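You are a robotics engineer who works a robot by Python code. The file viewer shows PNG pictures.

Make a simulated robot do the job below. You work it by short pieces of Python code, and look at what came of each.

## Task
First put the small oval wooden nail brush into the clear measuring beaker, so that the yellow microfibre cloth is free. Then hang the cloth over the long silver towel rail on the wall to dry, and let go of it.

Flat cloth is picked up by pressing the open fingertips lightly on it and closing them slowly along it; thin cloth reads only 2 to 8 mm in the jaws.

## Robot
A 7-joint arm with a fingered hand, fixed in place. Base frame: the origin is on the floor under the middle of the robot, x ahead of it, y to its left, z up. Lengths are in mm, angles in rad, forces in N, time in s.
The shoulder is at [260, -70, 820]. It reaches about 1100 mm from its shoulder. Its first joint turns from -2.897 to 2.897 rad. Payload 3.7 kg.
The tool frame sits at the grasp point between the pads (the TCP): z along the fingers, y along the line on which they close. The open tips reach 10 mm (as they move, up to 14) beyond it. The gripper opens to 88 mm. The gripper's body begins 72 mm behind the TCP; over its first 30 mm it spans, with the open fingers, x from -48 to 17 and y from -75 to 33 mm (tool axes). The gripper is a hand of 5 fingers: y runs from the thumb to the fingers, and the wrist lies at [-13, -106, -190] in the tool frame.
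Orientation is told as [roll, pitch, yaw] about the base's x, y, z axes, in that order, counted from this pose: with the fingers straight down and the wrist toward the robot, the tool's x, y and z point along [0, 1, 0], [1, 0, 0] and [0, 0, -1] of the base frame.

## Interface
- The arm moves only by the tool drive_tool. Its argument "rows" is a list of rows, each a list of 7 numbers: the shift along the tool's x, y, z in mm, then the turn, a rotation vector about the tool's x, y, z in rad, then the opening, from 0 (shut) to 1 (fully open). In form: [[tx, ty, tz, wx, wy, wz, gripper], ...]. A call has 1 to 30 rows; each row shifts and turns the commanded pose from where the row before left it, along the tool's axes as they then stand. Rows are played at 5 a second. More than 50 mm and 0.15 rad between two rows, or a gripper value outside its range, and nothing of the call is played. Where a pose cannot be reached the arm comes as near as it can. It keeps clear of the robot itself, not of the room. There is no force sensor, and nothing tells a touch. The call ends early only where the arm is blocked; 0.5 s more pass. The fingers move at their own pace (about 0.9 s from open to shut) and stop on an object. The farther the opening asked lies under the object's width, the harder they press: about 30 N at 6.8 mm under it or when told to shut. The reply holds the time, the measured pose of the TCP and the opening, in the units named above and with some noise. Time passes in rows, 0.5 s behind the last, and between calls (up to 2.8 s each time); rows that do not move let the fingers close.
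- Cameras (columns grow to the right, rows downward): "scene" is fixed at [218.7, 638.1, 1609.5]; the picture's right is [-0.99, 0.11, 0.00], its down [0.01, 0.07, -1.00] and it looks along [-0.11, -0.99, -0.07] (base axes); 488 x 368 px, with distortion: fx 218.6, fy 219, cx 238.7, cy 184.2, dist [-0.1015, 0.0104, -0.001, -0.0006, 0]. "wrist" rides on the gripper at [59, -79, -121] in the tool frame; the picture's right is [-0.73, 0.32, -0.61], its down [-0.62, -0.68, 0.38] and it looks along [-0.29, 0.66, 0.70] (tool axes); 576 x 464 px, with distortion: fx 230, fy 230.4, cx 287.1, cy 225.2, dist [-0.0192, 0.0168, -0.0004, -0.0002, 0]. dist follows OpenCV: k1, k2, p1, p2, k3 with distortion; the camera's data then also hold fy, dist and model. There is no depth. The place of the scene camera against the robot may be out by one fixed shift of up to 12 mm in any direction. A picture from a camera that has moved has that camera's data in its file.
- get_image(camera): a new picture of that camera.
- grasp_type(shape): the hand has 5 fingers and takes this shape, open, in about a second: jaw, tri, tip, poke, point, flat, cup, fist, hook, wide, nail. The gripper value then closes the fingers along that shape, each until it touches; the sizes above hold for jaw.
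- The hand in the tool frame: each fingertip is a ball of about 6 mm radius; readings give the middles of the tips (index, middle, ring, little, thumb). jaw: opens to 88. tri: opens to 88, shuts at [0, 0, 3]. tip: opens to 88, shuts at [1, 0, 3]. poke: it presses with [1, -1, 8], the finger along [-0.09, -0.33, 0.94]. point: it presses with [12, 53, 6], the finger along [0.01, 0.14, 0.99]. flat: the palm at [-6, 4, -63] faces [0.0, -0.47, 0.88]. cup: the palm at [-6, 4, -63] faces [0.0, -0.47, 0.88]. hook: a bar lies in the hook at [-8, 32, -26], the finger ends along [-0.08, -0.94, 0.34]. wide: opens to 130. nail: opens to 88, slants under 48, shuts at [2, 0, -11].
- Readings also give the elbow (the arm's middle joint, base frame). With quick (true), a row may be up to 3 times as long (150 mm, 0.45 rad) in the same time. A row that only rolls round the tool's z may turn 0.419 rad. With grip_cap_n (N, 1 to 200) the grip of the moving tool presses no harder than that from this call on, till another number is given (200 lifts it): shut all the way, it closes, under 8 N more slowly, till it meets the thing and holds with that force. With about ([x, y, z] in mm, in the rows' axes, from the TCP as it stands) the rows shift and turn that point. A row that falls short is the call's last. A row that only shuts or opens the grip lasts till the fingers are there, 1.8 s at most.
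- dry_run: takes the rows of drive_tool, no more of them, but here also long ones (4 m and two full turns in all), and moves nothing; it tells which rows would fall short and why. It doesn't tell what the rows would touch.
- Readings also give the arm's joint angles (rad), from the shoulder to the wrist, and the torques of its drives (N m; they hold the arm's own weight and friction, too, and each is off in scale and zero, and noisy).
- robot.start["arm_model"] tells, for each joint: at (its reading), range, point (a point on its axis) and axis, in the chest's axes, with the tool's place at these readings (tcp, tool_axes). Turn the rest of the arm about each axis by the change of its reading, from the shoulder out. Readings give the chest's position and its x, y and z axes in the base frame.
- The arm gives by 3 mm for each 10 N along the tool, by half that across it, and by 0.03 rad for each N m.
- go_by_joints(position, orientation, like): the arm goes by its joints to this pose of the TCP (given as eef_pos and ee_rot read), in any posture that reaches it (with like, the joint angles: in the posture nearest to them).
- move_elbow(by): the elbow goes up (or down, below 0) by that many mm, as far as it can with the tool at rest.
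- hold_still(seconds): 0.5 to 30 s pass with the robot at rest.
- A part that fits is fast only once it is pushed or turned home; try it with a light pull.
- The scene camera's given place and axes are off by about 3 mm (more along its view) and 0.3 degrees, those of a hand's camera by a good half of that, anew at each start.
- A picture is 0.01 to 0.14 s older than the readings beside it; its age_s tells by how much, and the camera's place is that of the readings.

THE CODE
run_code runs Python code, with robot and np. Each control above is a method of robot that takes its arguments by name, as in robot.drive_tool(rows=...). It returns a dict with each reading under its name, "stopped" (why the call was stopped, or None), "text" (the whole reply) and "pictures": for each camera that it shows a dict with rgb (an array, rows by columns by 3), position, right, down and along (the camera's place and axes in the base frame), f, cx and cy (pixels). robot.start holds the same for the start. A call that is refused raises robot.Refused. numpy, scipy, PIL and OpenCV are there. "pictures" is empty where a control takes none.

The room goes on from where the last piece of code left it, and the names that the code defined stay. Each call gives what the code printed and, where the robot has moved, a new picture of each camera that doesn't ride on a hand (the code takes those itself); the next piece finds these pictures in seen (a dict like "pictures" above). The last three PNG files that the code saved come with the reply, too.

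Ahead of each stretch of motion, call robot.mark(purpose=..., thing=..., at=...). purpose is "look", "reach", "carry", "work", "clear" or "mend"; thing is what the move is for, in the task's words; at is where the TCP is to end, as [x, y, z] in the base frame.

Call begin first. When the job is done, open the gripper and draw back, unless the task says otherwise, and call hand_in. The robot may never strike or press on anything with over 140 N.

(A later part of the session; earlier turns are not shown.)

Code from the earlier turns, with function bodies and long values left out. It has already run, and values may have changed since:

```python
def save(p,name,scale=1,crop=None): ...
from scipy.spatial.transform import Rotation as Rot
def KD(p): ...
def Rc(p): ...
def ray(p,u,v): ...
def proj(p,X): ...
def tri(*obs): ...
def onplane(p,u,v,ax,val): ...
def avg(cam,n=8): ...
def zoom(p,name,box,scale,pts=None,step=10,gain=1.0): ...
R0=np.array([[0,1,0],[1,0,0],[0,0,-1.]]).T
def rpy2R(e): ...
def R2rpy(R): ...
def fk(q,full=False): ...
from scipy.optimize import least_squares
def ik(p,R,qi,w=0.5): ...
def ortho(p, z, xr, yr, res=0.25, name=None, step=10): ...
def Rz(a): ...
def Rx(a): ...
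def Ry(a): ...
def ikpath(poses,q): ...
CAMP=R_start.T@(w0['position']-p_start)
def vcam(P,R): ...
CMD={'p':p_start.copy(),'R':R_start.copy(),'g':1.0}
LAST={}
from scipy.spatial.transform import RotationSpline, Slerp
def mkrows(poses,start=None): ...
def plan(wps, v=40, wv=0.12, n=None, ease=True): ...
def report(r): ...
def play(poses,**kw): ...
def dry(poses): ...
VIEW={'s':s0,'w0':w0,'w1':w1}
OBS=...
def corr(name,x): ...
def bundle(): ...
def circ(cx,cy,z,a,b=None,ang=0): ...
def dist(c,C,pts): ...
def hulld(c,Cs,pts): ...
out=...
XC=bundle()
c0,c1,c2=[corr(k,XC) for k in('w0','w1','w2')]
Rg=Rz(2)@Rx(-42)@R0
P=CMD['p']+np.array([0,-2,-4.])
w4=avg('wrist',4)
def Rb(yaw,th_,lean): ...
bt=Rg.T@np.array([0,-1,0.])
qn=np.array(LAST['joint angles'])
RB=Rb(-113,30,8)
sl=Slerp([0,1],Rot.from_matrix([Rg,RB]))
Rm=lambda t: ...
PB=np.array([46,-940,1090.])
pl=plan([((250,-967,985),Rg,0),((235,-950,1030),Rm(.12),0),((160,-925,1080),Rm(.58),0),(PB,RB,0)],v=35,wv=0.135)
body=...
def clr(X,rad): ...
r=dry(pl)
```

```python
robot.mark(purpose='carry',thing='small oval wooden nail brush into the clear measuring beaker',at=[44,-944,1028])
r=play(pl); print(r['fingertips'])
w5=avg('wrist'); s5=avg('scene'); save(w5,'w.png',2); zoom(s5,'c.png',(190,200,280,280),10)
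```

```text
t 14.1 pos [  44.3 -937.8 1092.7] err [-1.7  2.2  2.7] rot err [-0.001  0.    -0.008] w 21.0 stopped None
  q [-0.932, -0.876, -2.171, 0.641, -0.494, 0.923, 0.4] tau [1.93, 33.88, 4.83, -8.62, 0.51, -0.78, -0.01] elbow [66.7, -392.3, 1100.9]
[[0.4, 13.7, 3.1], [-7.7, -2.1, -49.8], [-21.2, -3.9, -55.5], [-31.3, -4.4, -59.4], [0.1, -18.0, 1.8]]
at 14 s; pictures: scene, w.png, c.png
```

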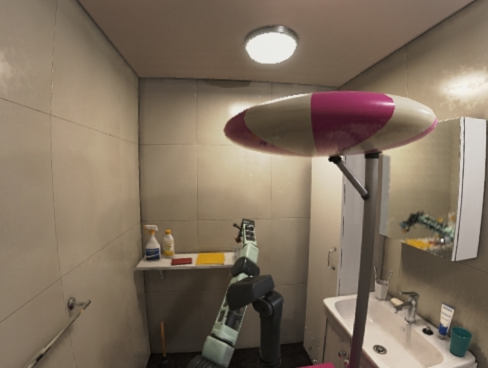

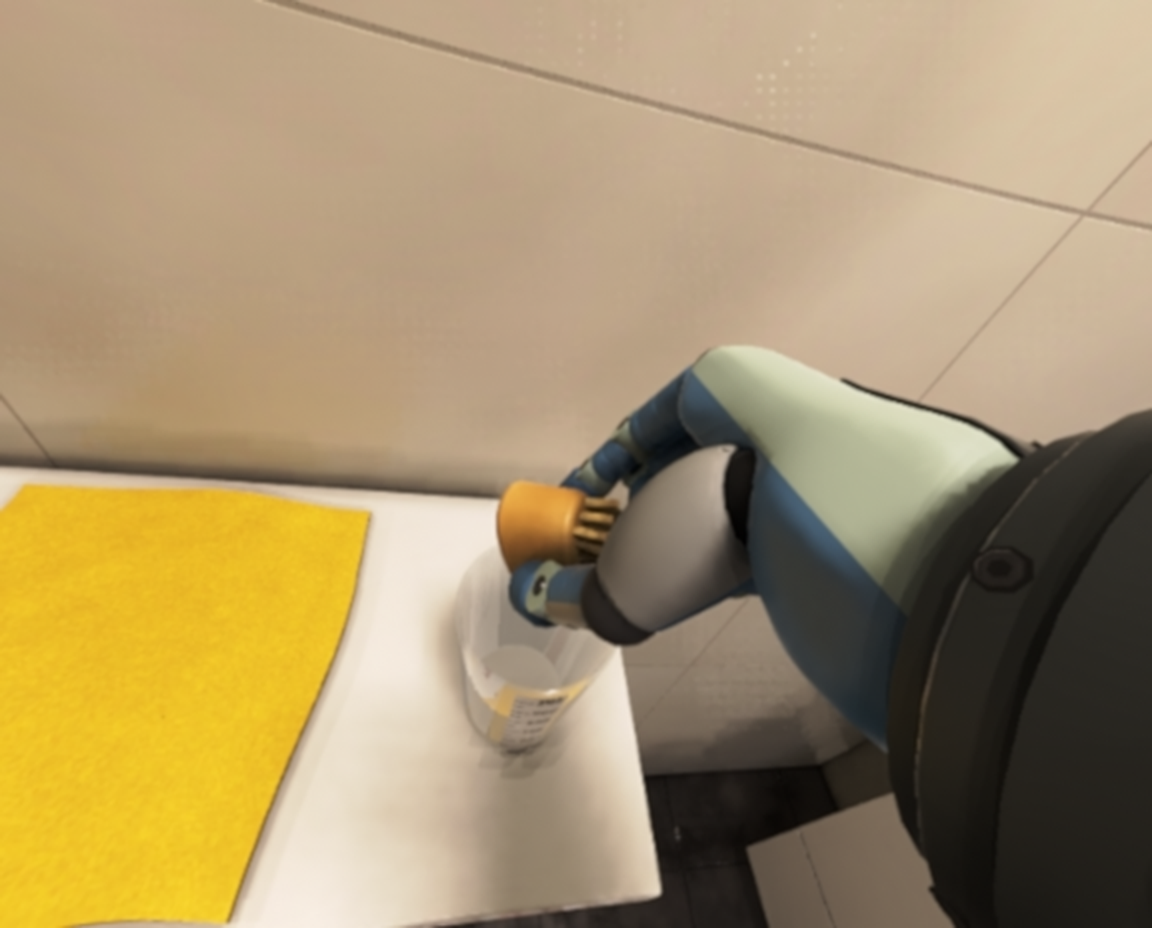

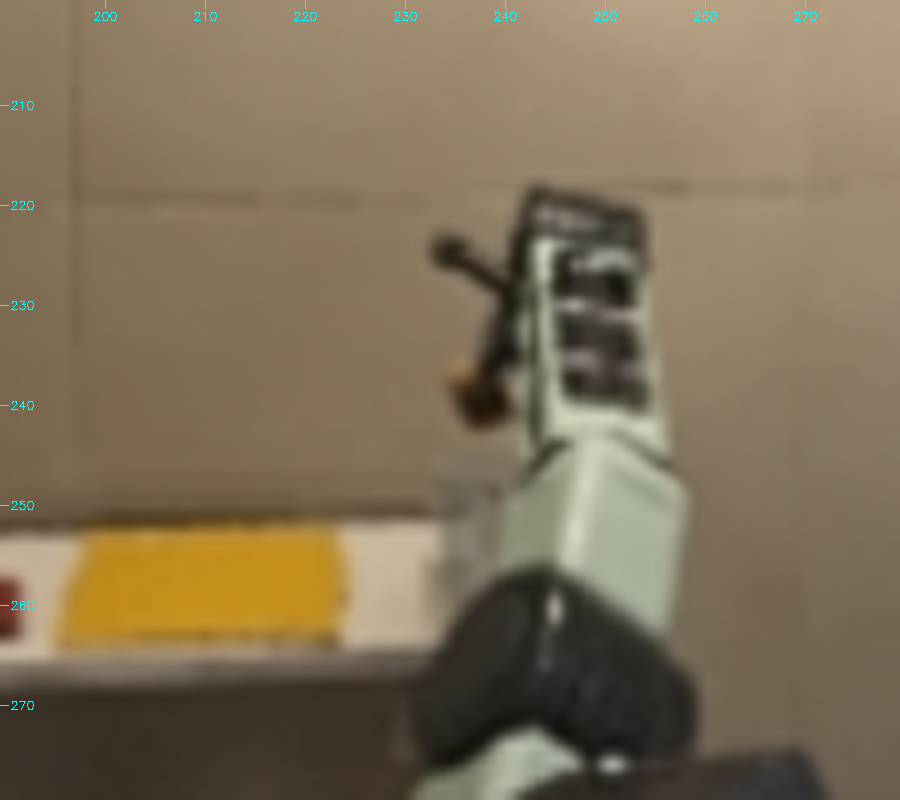

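```python
VIEW['w5']=w5; c5=corr('w5',XC)
im=w5['rgb'].astype(float); w5e=dict(w5); w5e['rgb']=np.clip((im-110)*2.2,0,255).astype(np.uint8)
zoom(w5e,'a.png',(210,230,330,395),6)
pts=proj(c5,np.vstack([circ(41,-947,935,28.3),circ(41,-947,1032,36.8)])[::12])
zoom(w5,'b.png',(210,230,330,395),6,pts)
zoom(w5,'c.png',(0,215,200,464),4)
```

```text
at 14 s; pictures: a.png, b.png, c.png
```

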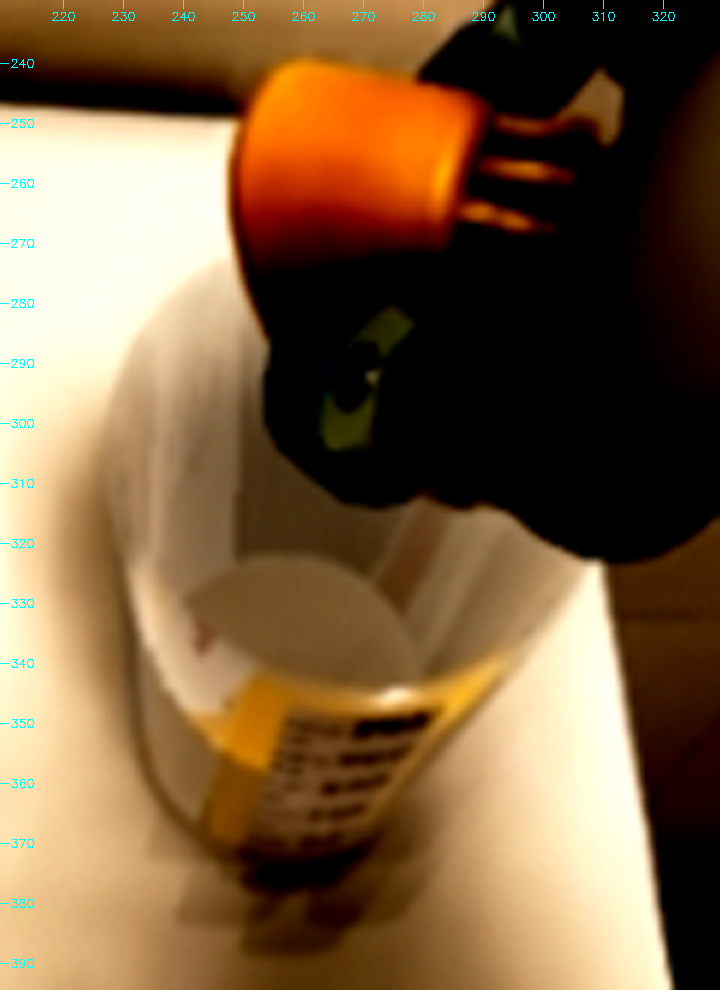

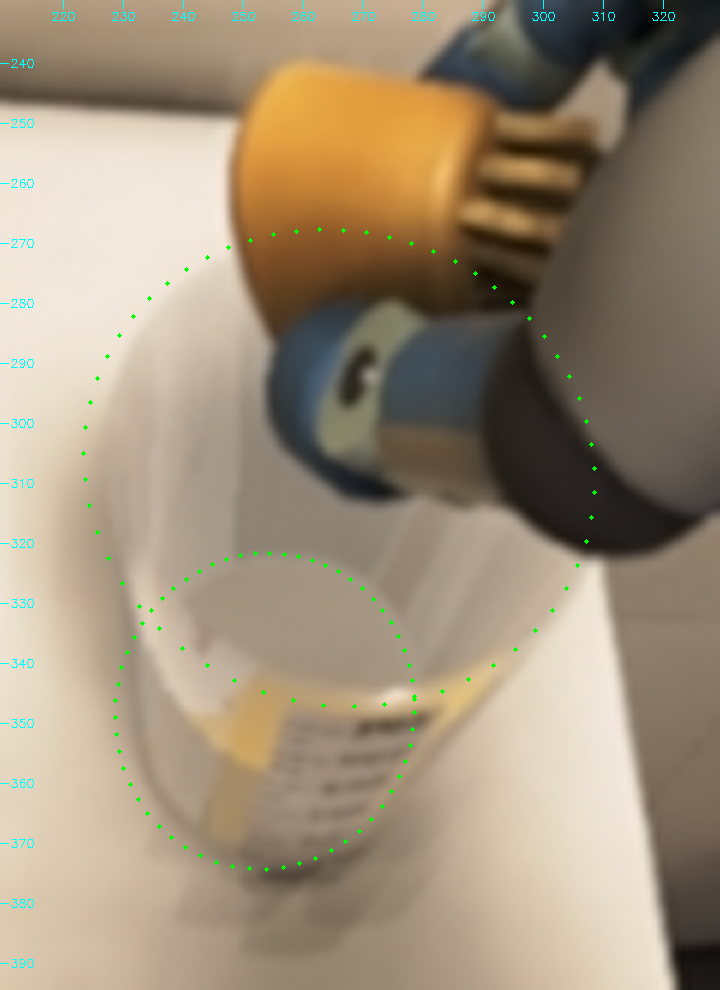

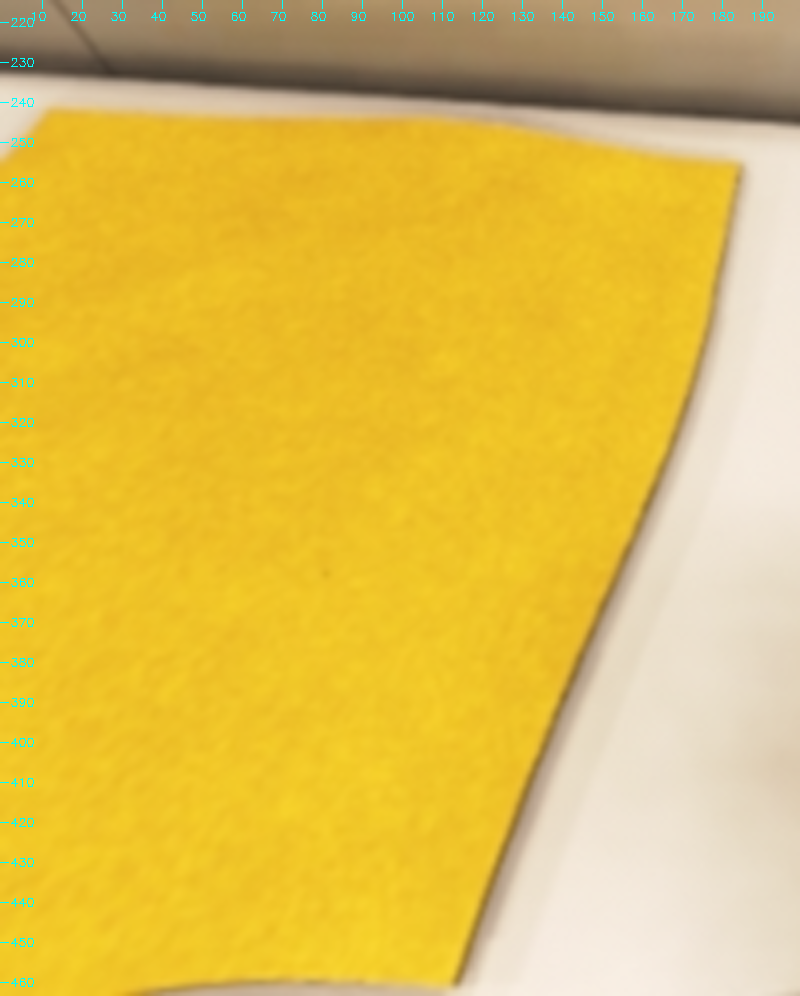

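```python
OBS['cfM'].append(('w5',113.5,460.5)); OBS['cbP'].append(('w5',11,241.5)); OBS['tileD'].append(('w5',27.5,233.5))
OBS['cbM']=[('w5',184.5,255),('w2',158,454),('s',222.7,252)]
OBS['shelfM']=[('w5',330.5,447),('s',248.7,262.8)]
OBS['tileE']=[('w5',542,105.5),('s',269.5,218.3)]
XC=bundle()
c1=corr('w1',XC);c5=corr('w5',XC)
rim5=[(247,273),(238,279),(231,288),(227,300),(227,312),(231,324),(262,346.5),(275,347.5),(287,344),(297,337),(307,324)]
bot5=[(232.5,350),(235,361),(243,370.5),(255,374.5),(268,371.5)]
def f(x):
    B=circ(x[0],x[1],x[5],x[2]);T=circ(x[0],x[1],x[5]+x[4],x[3]); return np.r_[hulld(c1,[B,T],out),dist(c5,T,rim5),dist(c5,B,bot5)]
r=least_squares(f,[41,-947,28,36,96,935],diff_step=1e-4); print(r.x,np.abs(r.fun).max()); BK=r.x
```

```text
cam [-4.125  0.277 -7.65   0.001 -0.001  0.002 -0.88   1.63   0.35  -0.001  0.002  0.005] rms 0.6564688107232658
cfP [ 355.  -870.8  934.4] [1.7 1.  1.8]
cfM [ 150.8 -866.6  932.9] [0.9 1.  2. ]
cbP [  347.4 -1075.1   937.6] [2.7 2.8 2.5]
shelfP [ 768.8 -855.8  929.5] [3.9 1.4 2.2]
cap [  564.6 -1014.3  1134.1] [3.8 2.2 1.4]
neck [ 676.6 -974.1 1147.1] [3.3 1.6 1.6]
plunger [ 632.2 -947.2  435.4] [4.5 2.4 6.6]
mount [ 795.4 -188.6 1072.2] [3.7 2.  2.2]
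redB [ 393.2 -984.   939.9] [2.6 2.2 2.2]
tileC [  793.6 -1095.3  1200. ] [4.9 2.7 1.9]
tileD [  347.9 -1096.8   931.1] [2.7 3.  2.4]
cbM [  144.8 -1071.6   936.8] [0.7 2.5 2. ]
shelfM [ -29.2 -858.2  932.9] [1.7 1.1 4.3]
tileE [ -237.5 -1092.3  1203.5] [6.1 5.1 0.9]
[  40.155 -947.962   28.256   36.943   98.508  931.464] 1.2610212223377593
at 14 s; pictures: none, as the robot has not moved
```

```python
robot.mark(purpose='carry',thing='small oval wooden nail brush into the clear measuring beaker',at=[45,-952,1023])
pl=plan([((47,-952,1070),RB,0),((46,-953,1021),RB,0)],v=18)
r=play(pl); print(r['fingertips'])
w6=avg('wrist',4); zoom(w6,'a.png',(180,180,380,400),5)
```

```text
t 15.7 pos [  42.6 -952.3 1023. ] err [-3.4  0.7  2. ] rot err [-0.002  0.001 -0.005] w 21.0 stopped None
  q [-0.883, -0.904, -2.175, 0.803, -0.517, 0.768, 0.428] tau [1.68, 34.28, 5.91, -9.64, 0.45, -0.72, -0.05] elbow [47.4, -383.5, 1092.4]
[[0.4, 13.7, 3.1], [-7.7, -2.1, -49.8], [-21.2, -3.9, -55.5], [-31.3, -4.4, -59.4], [0.1, -18.0, 1.8]]
at 16 s; pictures: scene, a.png
```

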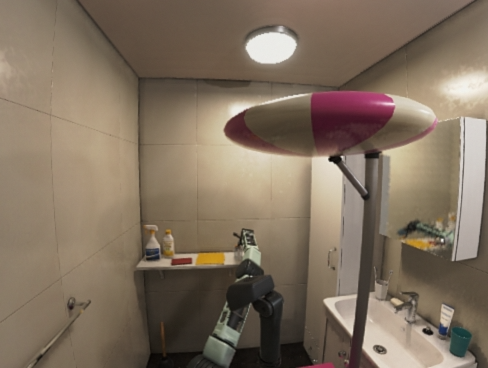

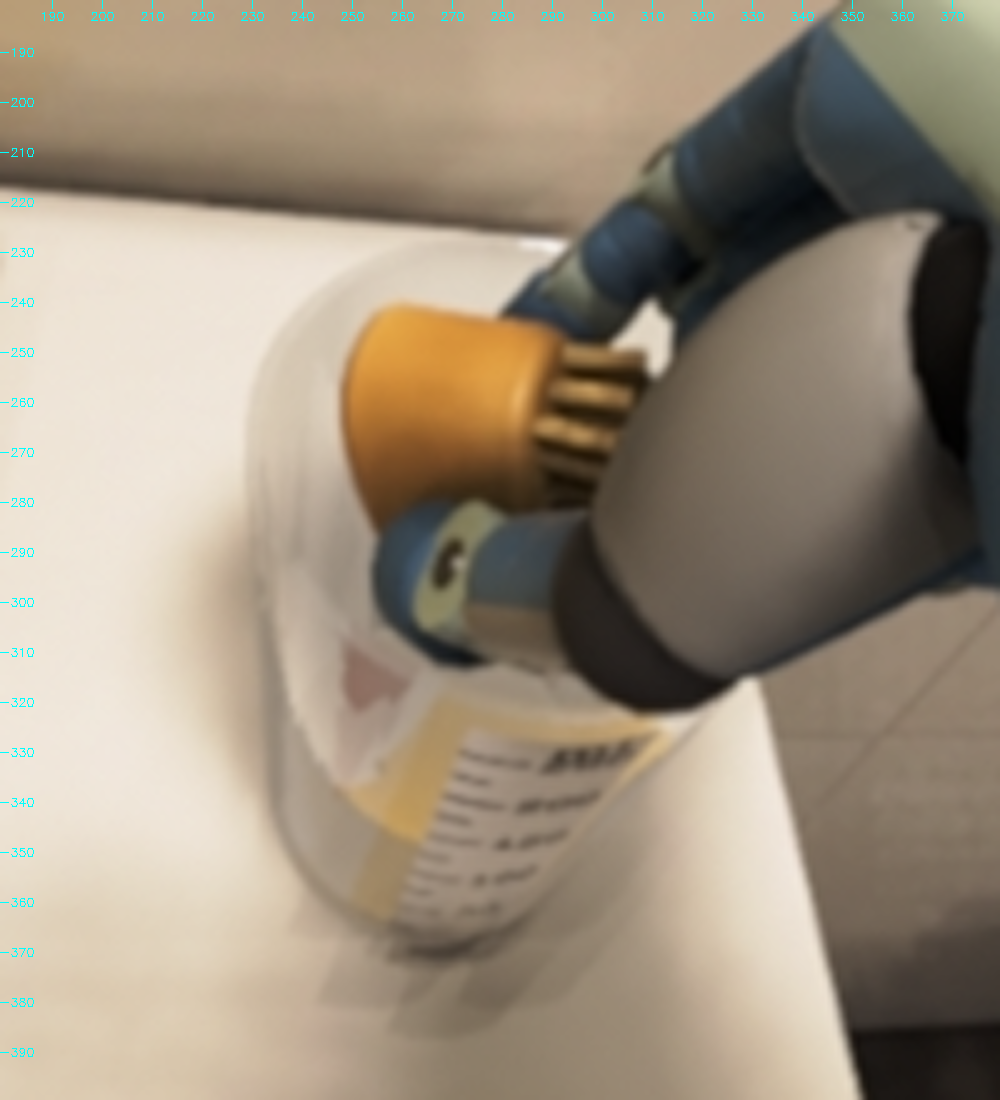

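```python
robot.mark(purpose='clear',thing='small oval wooden nail brush',at=[44,-948,1075])
P=CMD['p']
r=play([(P,RB,0.30),(P,RB,0.38),(P,RB,0.38)]); print(r['fingertips'])
w7=avg('wrist',4); zoom(w7,'a.png',(180,180,380,400),5)
```

```text
t 17.4 pos [  45.  -952.5 1023.6] err [-1.   0.5  2.6] rot err [-0.002  0.001 -0.005] w 27.8 stopped None
  q [-0.883, -0.902, -2.175, 0.803, -0.517, 0.768, 0.429] tau [2.14, 32.36, 5.01, -8.95, 0.26, -0.44, -0.09] elbow [47.4, -383.5, 1092.4]
[[-0.2, 19.9, 2.9], [-7.2, -2.6, -40.4], [-20.5, -6.6, -46.8], [-29.8, -6.6, -52.2], [-0.4, -21.3, 2.5]]
at 17 s; pictures: scene, a.png
```

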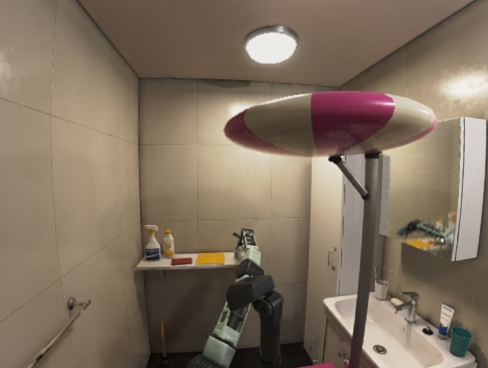

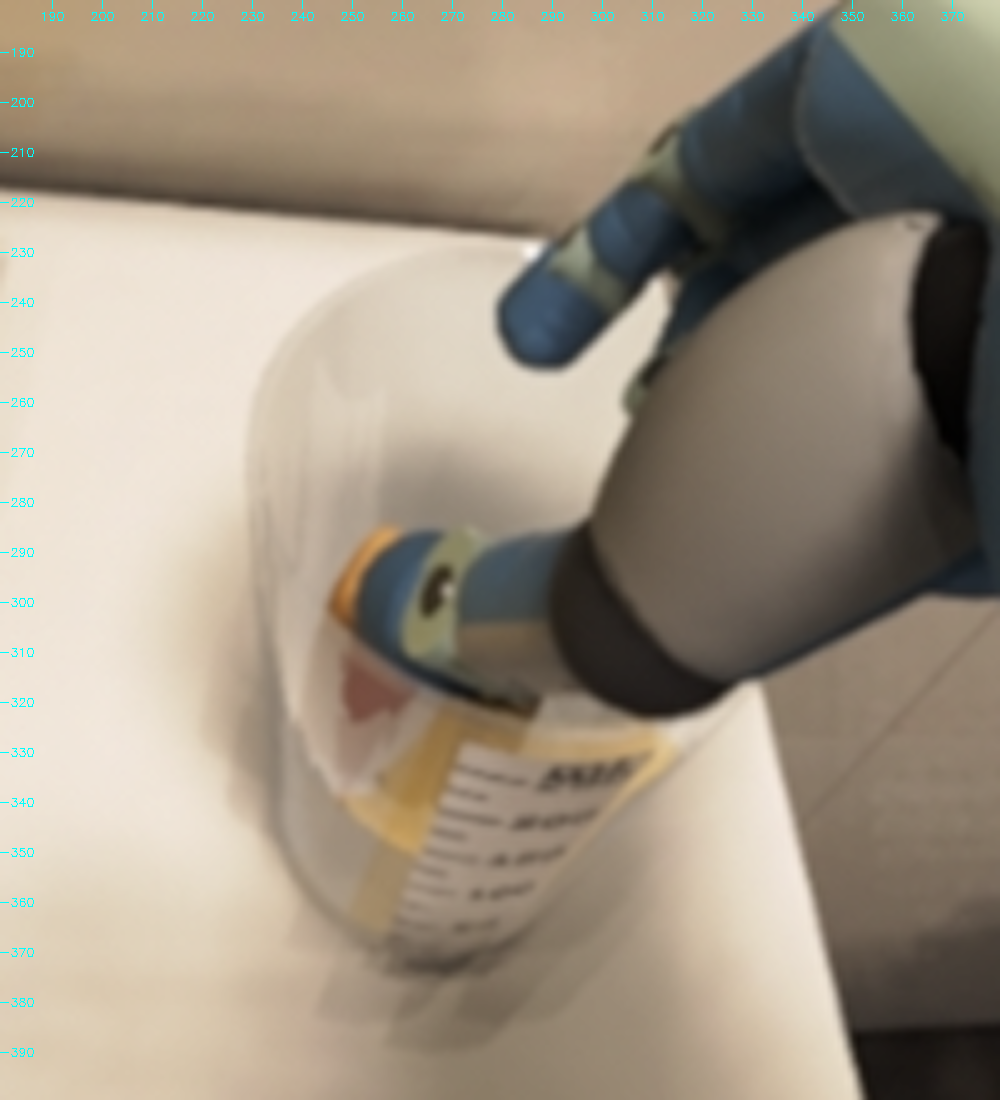

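```python
RC=Rz(-90)@R0
PC=np.array([252,-903,1000.])
sl=Slerp([0,1],Rot.from_matrix([RB,RC])); Rm=lambda t: sl(t).as_matrix()
pl=plan([((47,-950,1052),RB,0.38),((85,-938,1068),Rm(.15),0.45),((185,-915,1048),Rm(.7),0.8),(PC,RC,1.0)],v=36,wv=0.12)
body={'cam':(CAMP,25),'little':(np.array([-38,15,-45.]),15),'thumb':(np.array([0,-25,2.]),8),'idx':(np.array([0,25,2.]),8)}
print(len(pl),[[round(clr(P+R@v,rad)) for P,R,g in pl] for k,(v,rad) in body.items()])
r=robot.dry_run(rows=mkrows(pl)); print(r['text'])
if 'every row is in reach' in r['text']:
    robot.mark(purpose='reach',thing='yellow microfibre cloth',at=[252,-903,944])
    play(pl)
    r=robot.grasp_type(shape='jaw'); CMD['g']=1.0; report(r); print(r['fingertips'])
    w8=avg('wrist'); s8=avg('scene'); save(w8,'w.png',2); zoom(s8,'c.png',(180,200,280,280),10)
```

```text
10 [[111, 131, 153, 167, 182, 199, 216, 232, 244, 249], [12, 30, 45, 48, 49, 60, 78, 98, 115, 124], [-8, 8, 26, 47, 73, 99, 125, 150, 169, 177], [-5, 15, 28, 35, 56, 83, 111, 138, 158, 167]]
every row is in reach
fingertips at the last pose, as now bent (base frame): [[251.0, -922.0, 1000.0], [244.0, -899.0, 1043.0], [230.0, -896.0, 1050.0], [221.0, -895.0, 1055.0], [251.0, -880.0, 1000.0]]
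t 20.3 pos [ 251.8 -901.9 1004. ] err [-0.2  1.1  4. ] rot err [-0.002 -0.004 -0.   ] w 80.5 stopped None
  q [-1.115, -0.777, -2.178, 0.986, -0.826, 1.014, 0.358] tau [2.25, 30.91, 5.51, -9.61, 0.1, -0.6, 0.05] elbow [140.5, -393.6, 1134.6]
t 21.2 pos [ 251.5 -901.9 1004.1] err [-0.5  1.1  4.1] rot err [-0.002 -0.004 -0.   ] w 80.4 stopped None
  q [-1.115, -0.777, -2.178, 0.986, -0.826, 1.014, 0.358] tau [1.94, 30.49, 5.66, -9.9, 0.07, -0.63, -0.01] elbow [140.5, -393.6, 1134.6]
[[5.6, 49.1, 2.4], [-9.2, 44.1, 3.4], [-23.3, 43.3, 0.9], [-36.8, 41.2, -13.4], [0.4, -49.0, 0.9]]
at 21 s; pictures: scene, w.png, c.png
```

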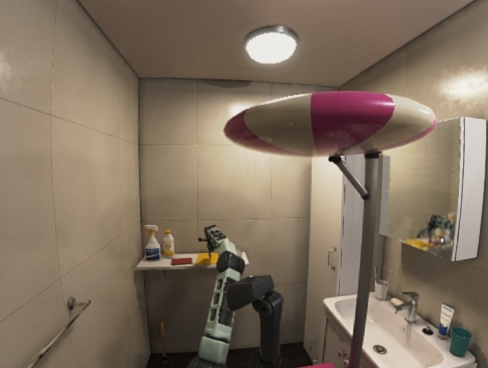

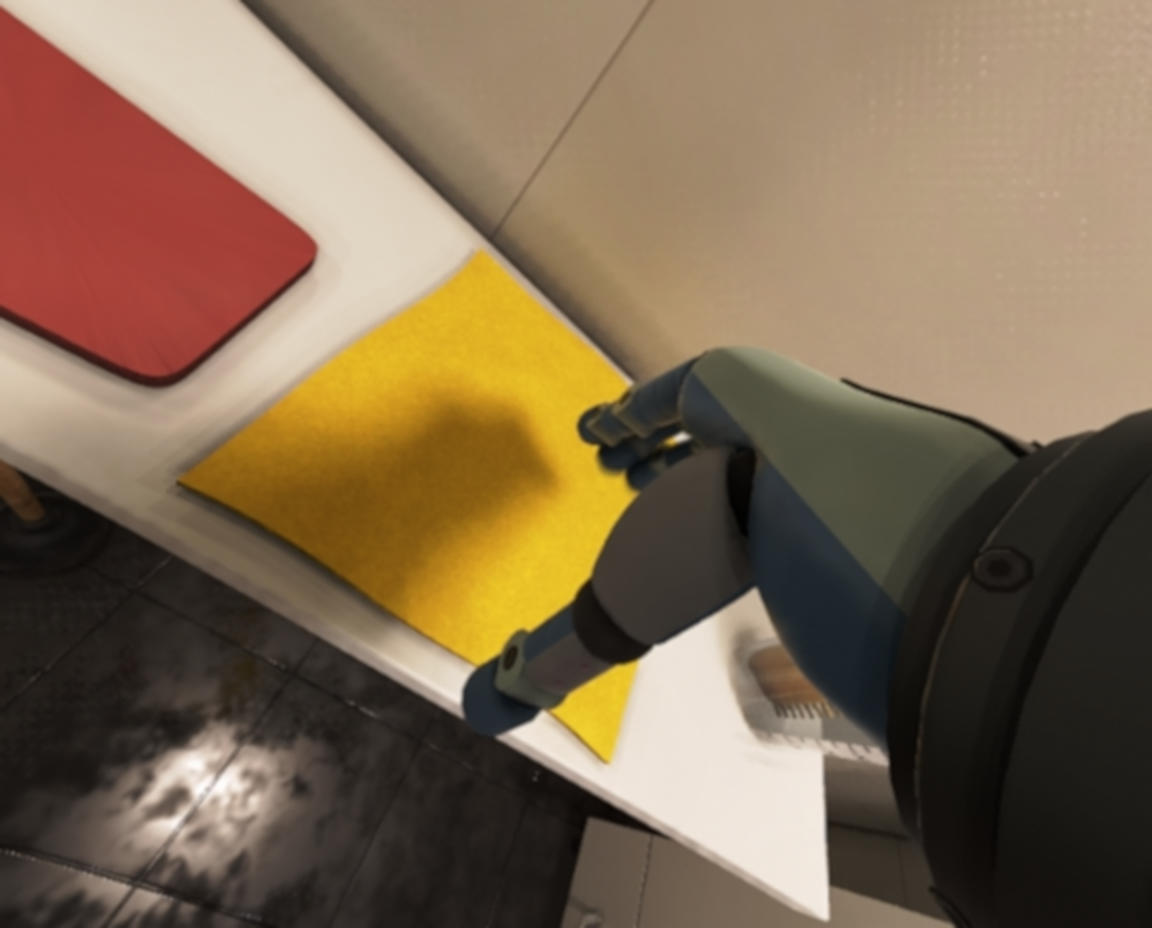

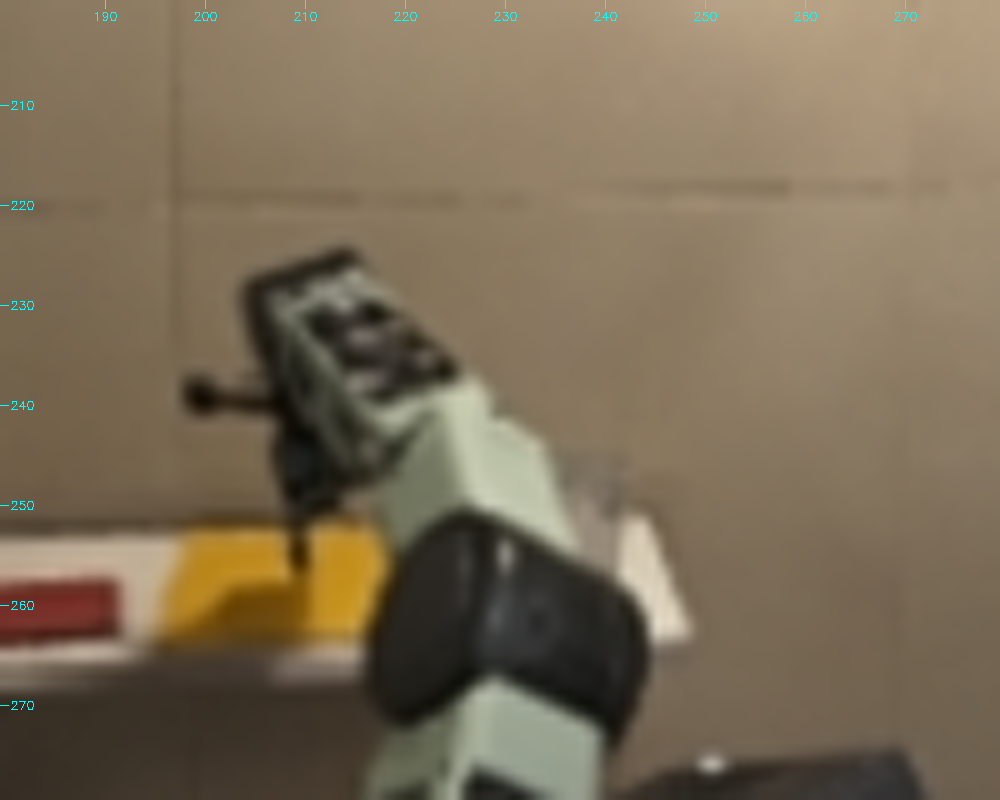

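```python
VIEW['w8']=w8
OBS['cfP'].append(('w8',88.5,240)); OBS['cfM'].append(('w8',304,381.5)); OBS['cbP'].append(('w8',240.5,124.5)); OBS['tileD'].append(('w8',245,119)); OBS['shelfM'].append(('w8',414.5,459.5)); OBS['redB'].append(('w8',158.5,123))
XC=bundle(); c8=corr('w8',XC); cs=corr('s',XC)
for n in ('cfP','cfM','cbP','shelfM','tileD'): print(n,tri(*[(VIEW[v],u,w) for v,u,w in OBS[n] if v!='s']))
ortho(c8,935,(110,400),(-1110,-830),0.35,'a.png',20)
# rail: horizontal at the mount's height
for uv in [(88.5,301),(81,311),(70,322.5),(55,338),(42,351.5),(30,364.5)]: print(uv,onplane(cs,*uv,2,1072))
for uv in [(229,12),(222,4)]: print(onplane(corr('w0',XC),*uv,2,1072))
```

```text
cam [-3.969  0.01  -7.999  0.001 -0.002  0.001 -2.125  2.746  1.093 -0.002 -0.001  0.004] rms 0.7597469076988946
cfP [ 354.4 -871.8  933.9] [0.6 0.5 1.2]
cfM [ 150.8 -866.7  933.1] [0.5 0.6 0.9]
cbP [  347.  -1075.4   936.7] [0.9 1.1 1.2]
shelfP [ 768.5 -856.7  929.8] [3.6 1.3 2.1]
cap [  564.4 -1015.3  1134.1] [3.6 2.1 1.3]
neck [ 676.2 -974.9 1147.3] [3.2 1.6 1.5]
plunger [ 632.5 -948.3  436.5] [4.5 2.4 6.5]
mount [ 795.8 -189.6 1071.9] [3.6 1.8 2.1]
redB [ 392.7 -985.1  939.8] [1.  1.  1.5]
tileC [  793.  -1096.   1200.5] [4.7 2.7 1.8]
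tileD [  349.8 -1100.4   929.1] [1.  1.4 1.2]
cbM [  144.9 -1071.1   936.6] [0.5 1.8 1.4]
shelfM [ -29.2 -858.6  929.7] [0.8 0.9 1. ]
tileE [ -238.1 -1092.3  1202.5] [6.  5.  0.8]
cfP (array([ 355.441, -871.035,  936.711]), [1.4, 1.7, 1.8, 2.7])
cfM (array([ 151.264, -867.35 ,  933.374]), [1.7, 2.4, 0.5, 1.9])
cbP (array([  348.092, -1077.054,   938.001]), [2.1, 2.3, 2.4, 1.7, 1.5])
shelfM (array([ -30.29 , -859.525,  931.219]), [0.8, 0.8])
tileD (array([  350.254, -1100.27 ,   931.178]), [1.9, 2.2, 1.7, 1.6, 2.4])
(88.5, 301) [ 732.52  -207.797 1072.   ]
(81, 311) [ 725.625 -139.367 1072.   ]
(70, 322.5) [ 727.43   -70.337 1072.   ]
(55, 338) [ 730.273    9.509 1072.   ]
(42, 351.5) [ 732.308   69.174 1072.   ]
(30, 364.5) [ 732.552  119.161 1072.   ]
[ 718.784 -199.905 1072.   ]
[ 718.574 -180.903 1072.   ]
at 21 s; pictures: a.png
```

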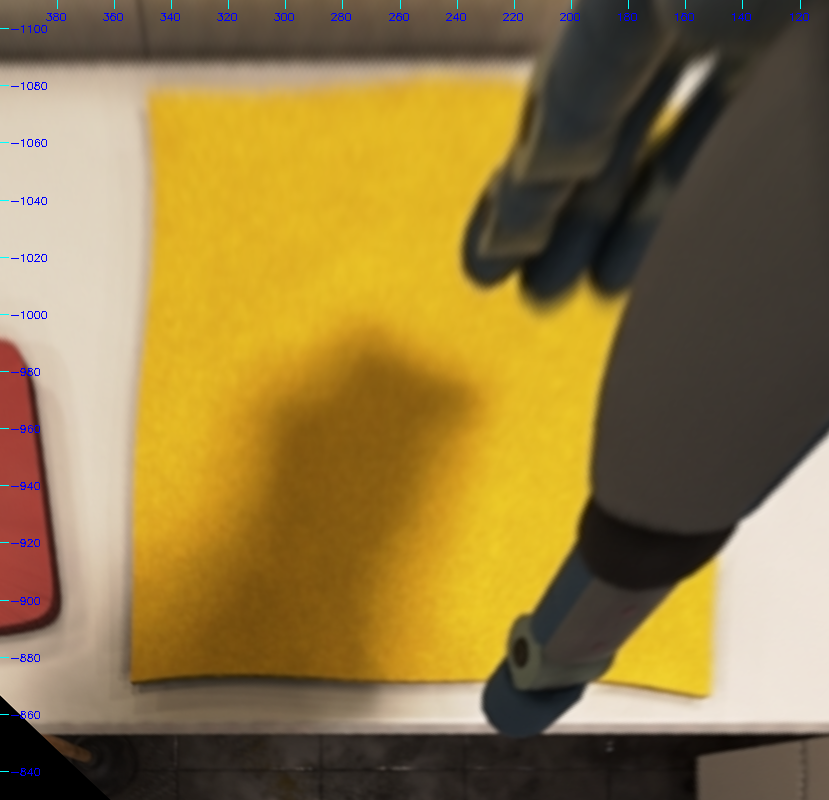

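```python
robot.mark(purpose='reach',thing='yellow microfibre cloth',at=[253,-911,942])
poses=[((253,-906,990),RC,0.8),((253,-910,974),RC,0.62),((253,-912,959),RC,0.55),((253,-912,949),RC,0.55),((253,-912,943),RC,0.55),((253,-912,940),RC,0.55),((253,-912,938),RC,0.55)]
r=play(poses,grip_cap_n=30); print(r['fingertips'])
w9=avg('wrist',4); zoom(w9,'a.png',(170,170,370,400),5,gain=1.3)
```

```text
t 23.2 pos [ 251.3 -910.8  942.2] err [-1.7  1.2  4.2] rot err [-0.002 -0.004 -0.   ] w 47.8 stopped None
  q [-1.084, -0.829, -2.157, 1.082, -0.916, 0.923, 0.435] tau [2.17, 28.99, 5.24, -8.5, 0.14, -0.12, -0.08] elbow [122.9, -402.3, 1118.0]
[[5.0, 29.5, 3.9], [-9.1, 29.9, 2.0], [-22.9, 31.0, -0.3], [-36.1, 31.6, -9.9], [-0.7, -30.1, 2.6]]
at 23 s; pictures: scene, a.png
```

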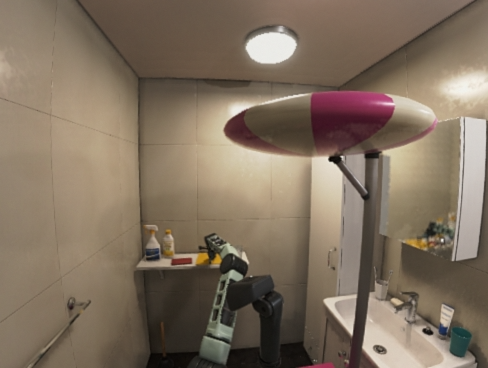

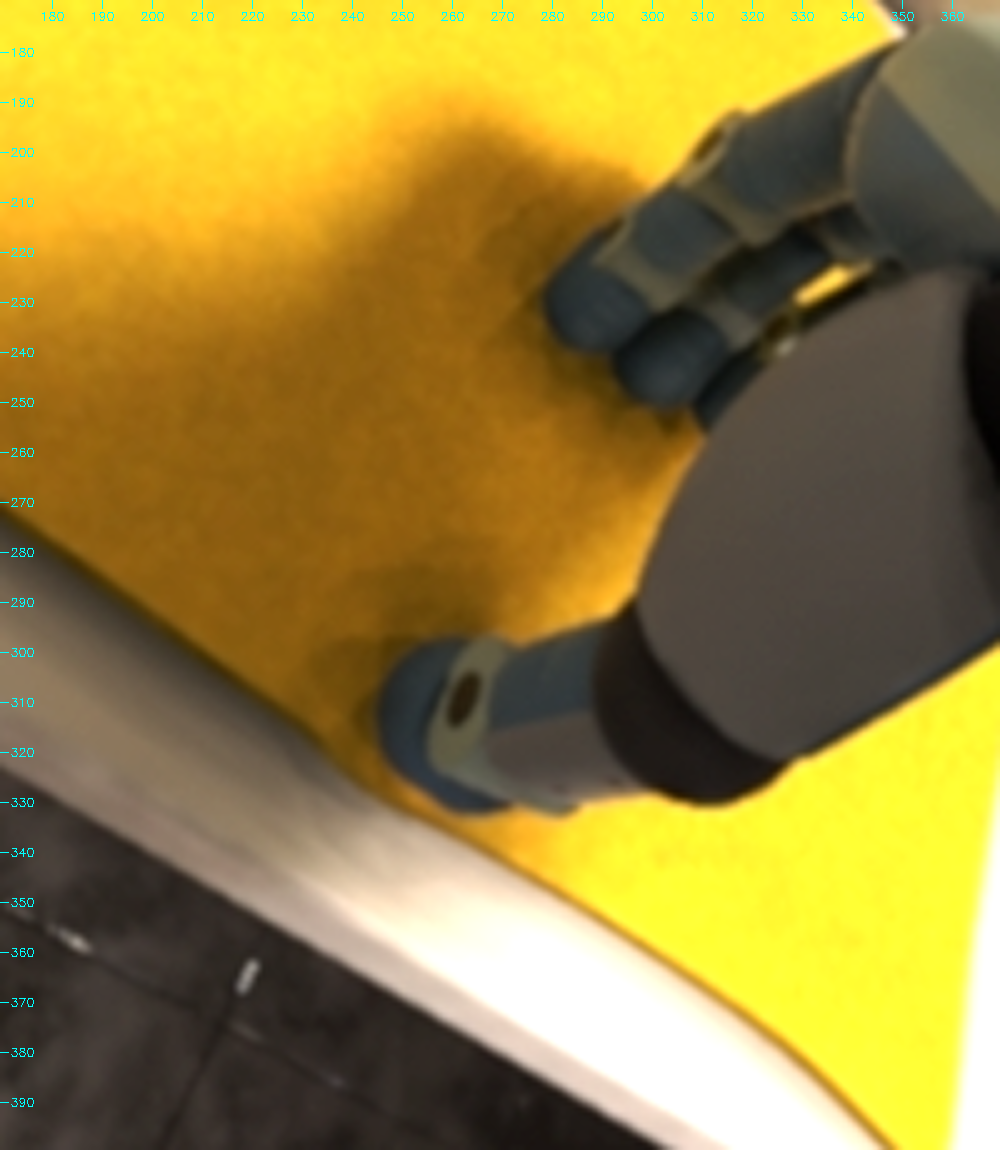

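```python
P=np.array([253,-912,936.])
poses=[(P,RC,g) for g in (0.52,0.46,0.40,0.34,0.28,0.22,0.16,0.10,0.04,0.0,0.0)]
r=play(poses); print(r['fingertips'])
w10=avg('wrist',4); save(w10,'w.png',2,None); zoom(w10,'a.png',(170,170,370,400),5,gain=1.3)
```

```text
t 28.6 pos [ 251.4 -911.6  941.1] err [-1.6  0.4  5.1] rot err [-0.005 -0.003 -0.001] w 6.5 stopped None
  q [-1.084, -0.827, -2.157, 1.086, -0.918, 0.916, 0.438] tau [2.4, 26.11, 4.24, -6.87, 0.22, 0.39, -0.12] elbow [122.9, -402.3, 1118.0]
[[6.2, 12.1, 2.8], [-10.2, 11.3, 3.5], [-23.4, 6.7, 0.8], [-35.7, 8.2, -10.3], [0.9, 1.5, -2.0]]
at 29 s; pictures: scene, w.png, a.png
```

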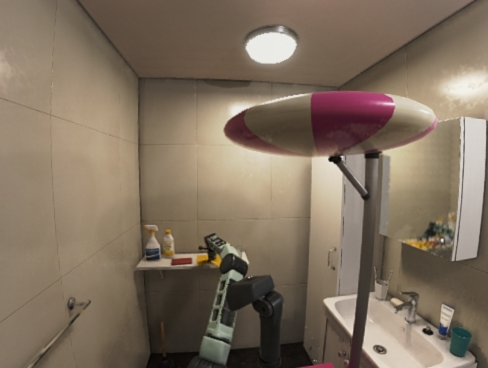

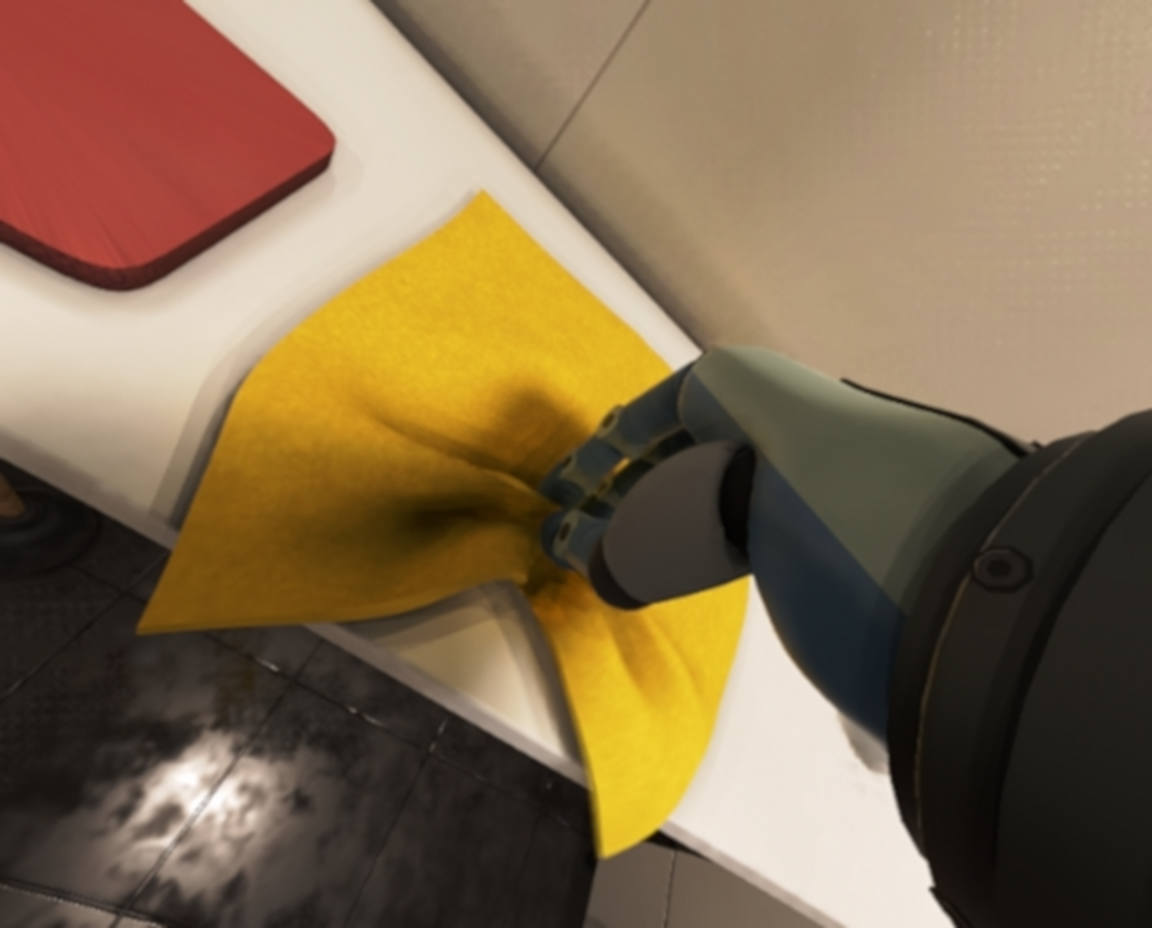

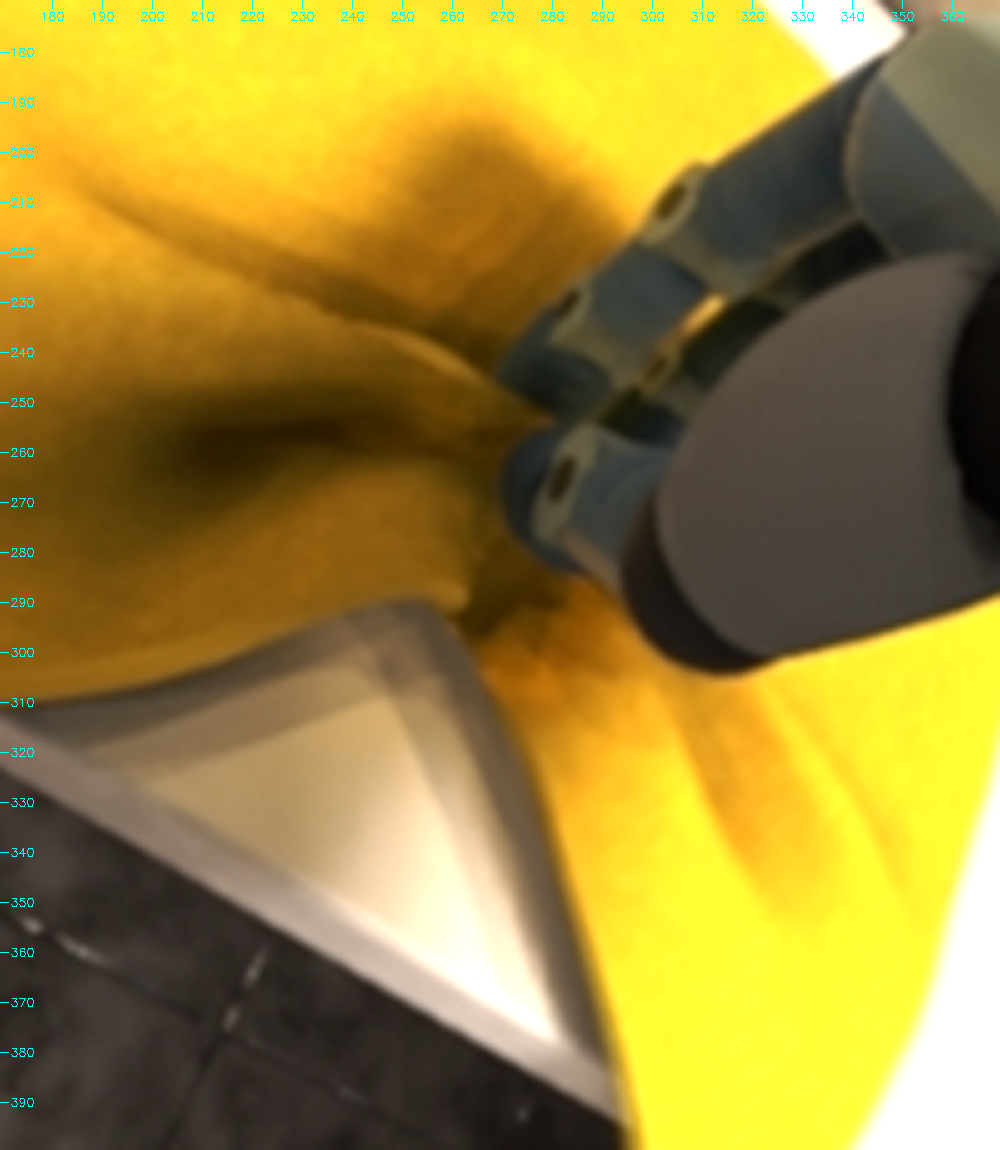

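```python
robot.mark(purpose='carry',thing='yellow microfibre cloth',at=[253,-915,1160])
poses=[((253,-912,z),RC,0) for z in (942,953,970,990,1005)]
r=play(poses); print(r['fingertips'])
w11=avg('wrist',3); save(w11,'w.png',2,None); zoom(seen['scene'] if False else avg('scene',3),'c.png',(170,200,280,290),10)
```

```text
t 30.2 pos [ 253.  -911.3 1008.6] err [0.  0.7 3.6] rot err [-0.001 -0.002 -0.001] w 2.9 stopped None
  q [-1.127, -0.82, -2.119, 0.92, -0.888, 1.065, 0.354] tau [1.99, 31.54, 5.6, -9.06, 0.03, -0.61, 0.03] elbow [140.8, -406.8, 1120.7]
[[6.5, 12.0, 3.7], [-10.4, 9.5, 2.8], [-23.2, 1.9, 0.2], [-36.1, 5.3, -9.8], [-0.4, 1.9, -0.4]]
at 30 s; pictures: scene, w.png, c.png
```

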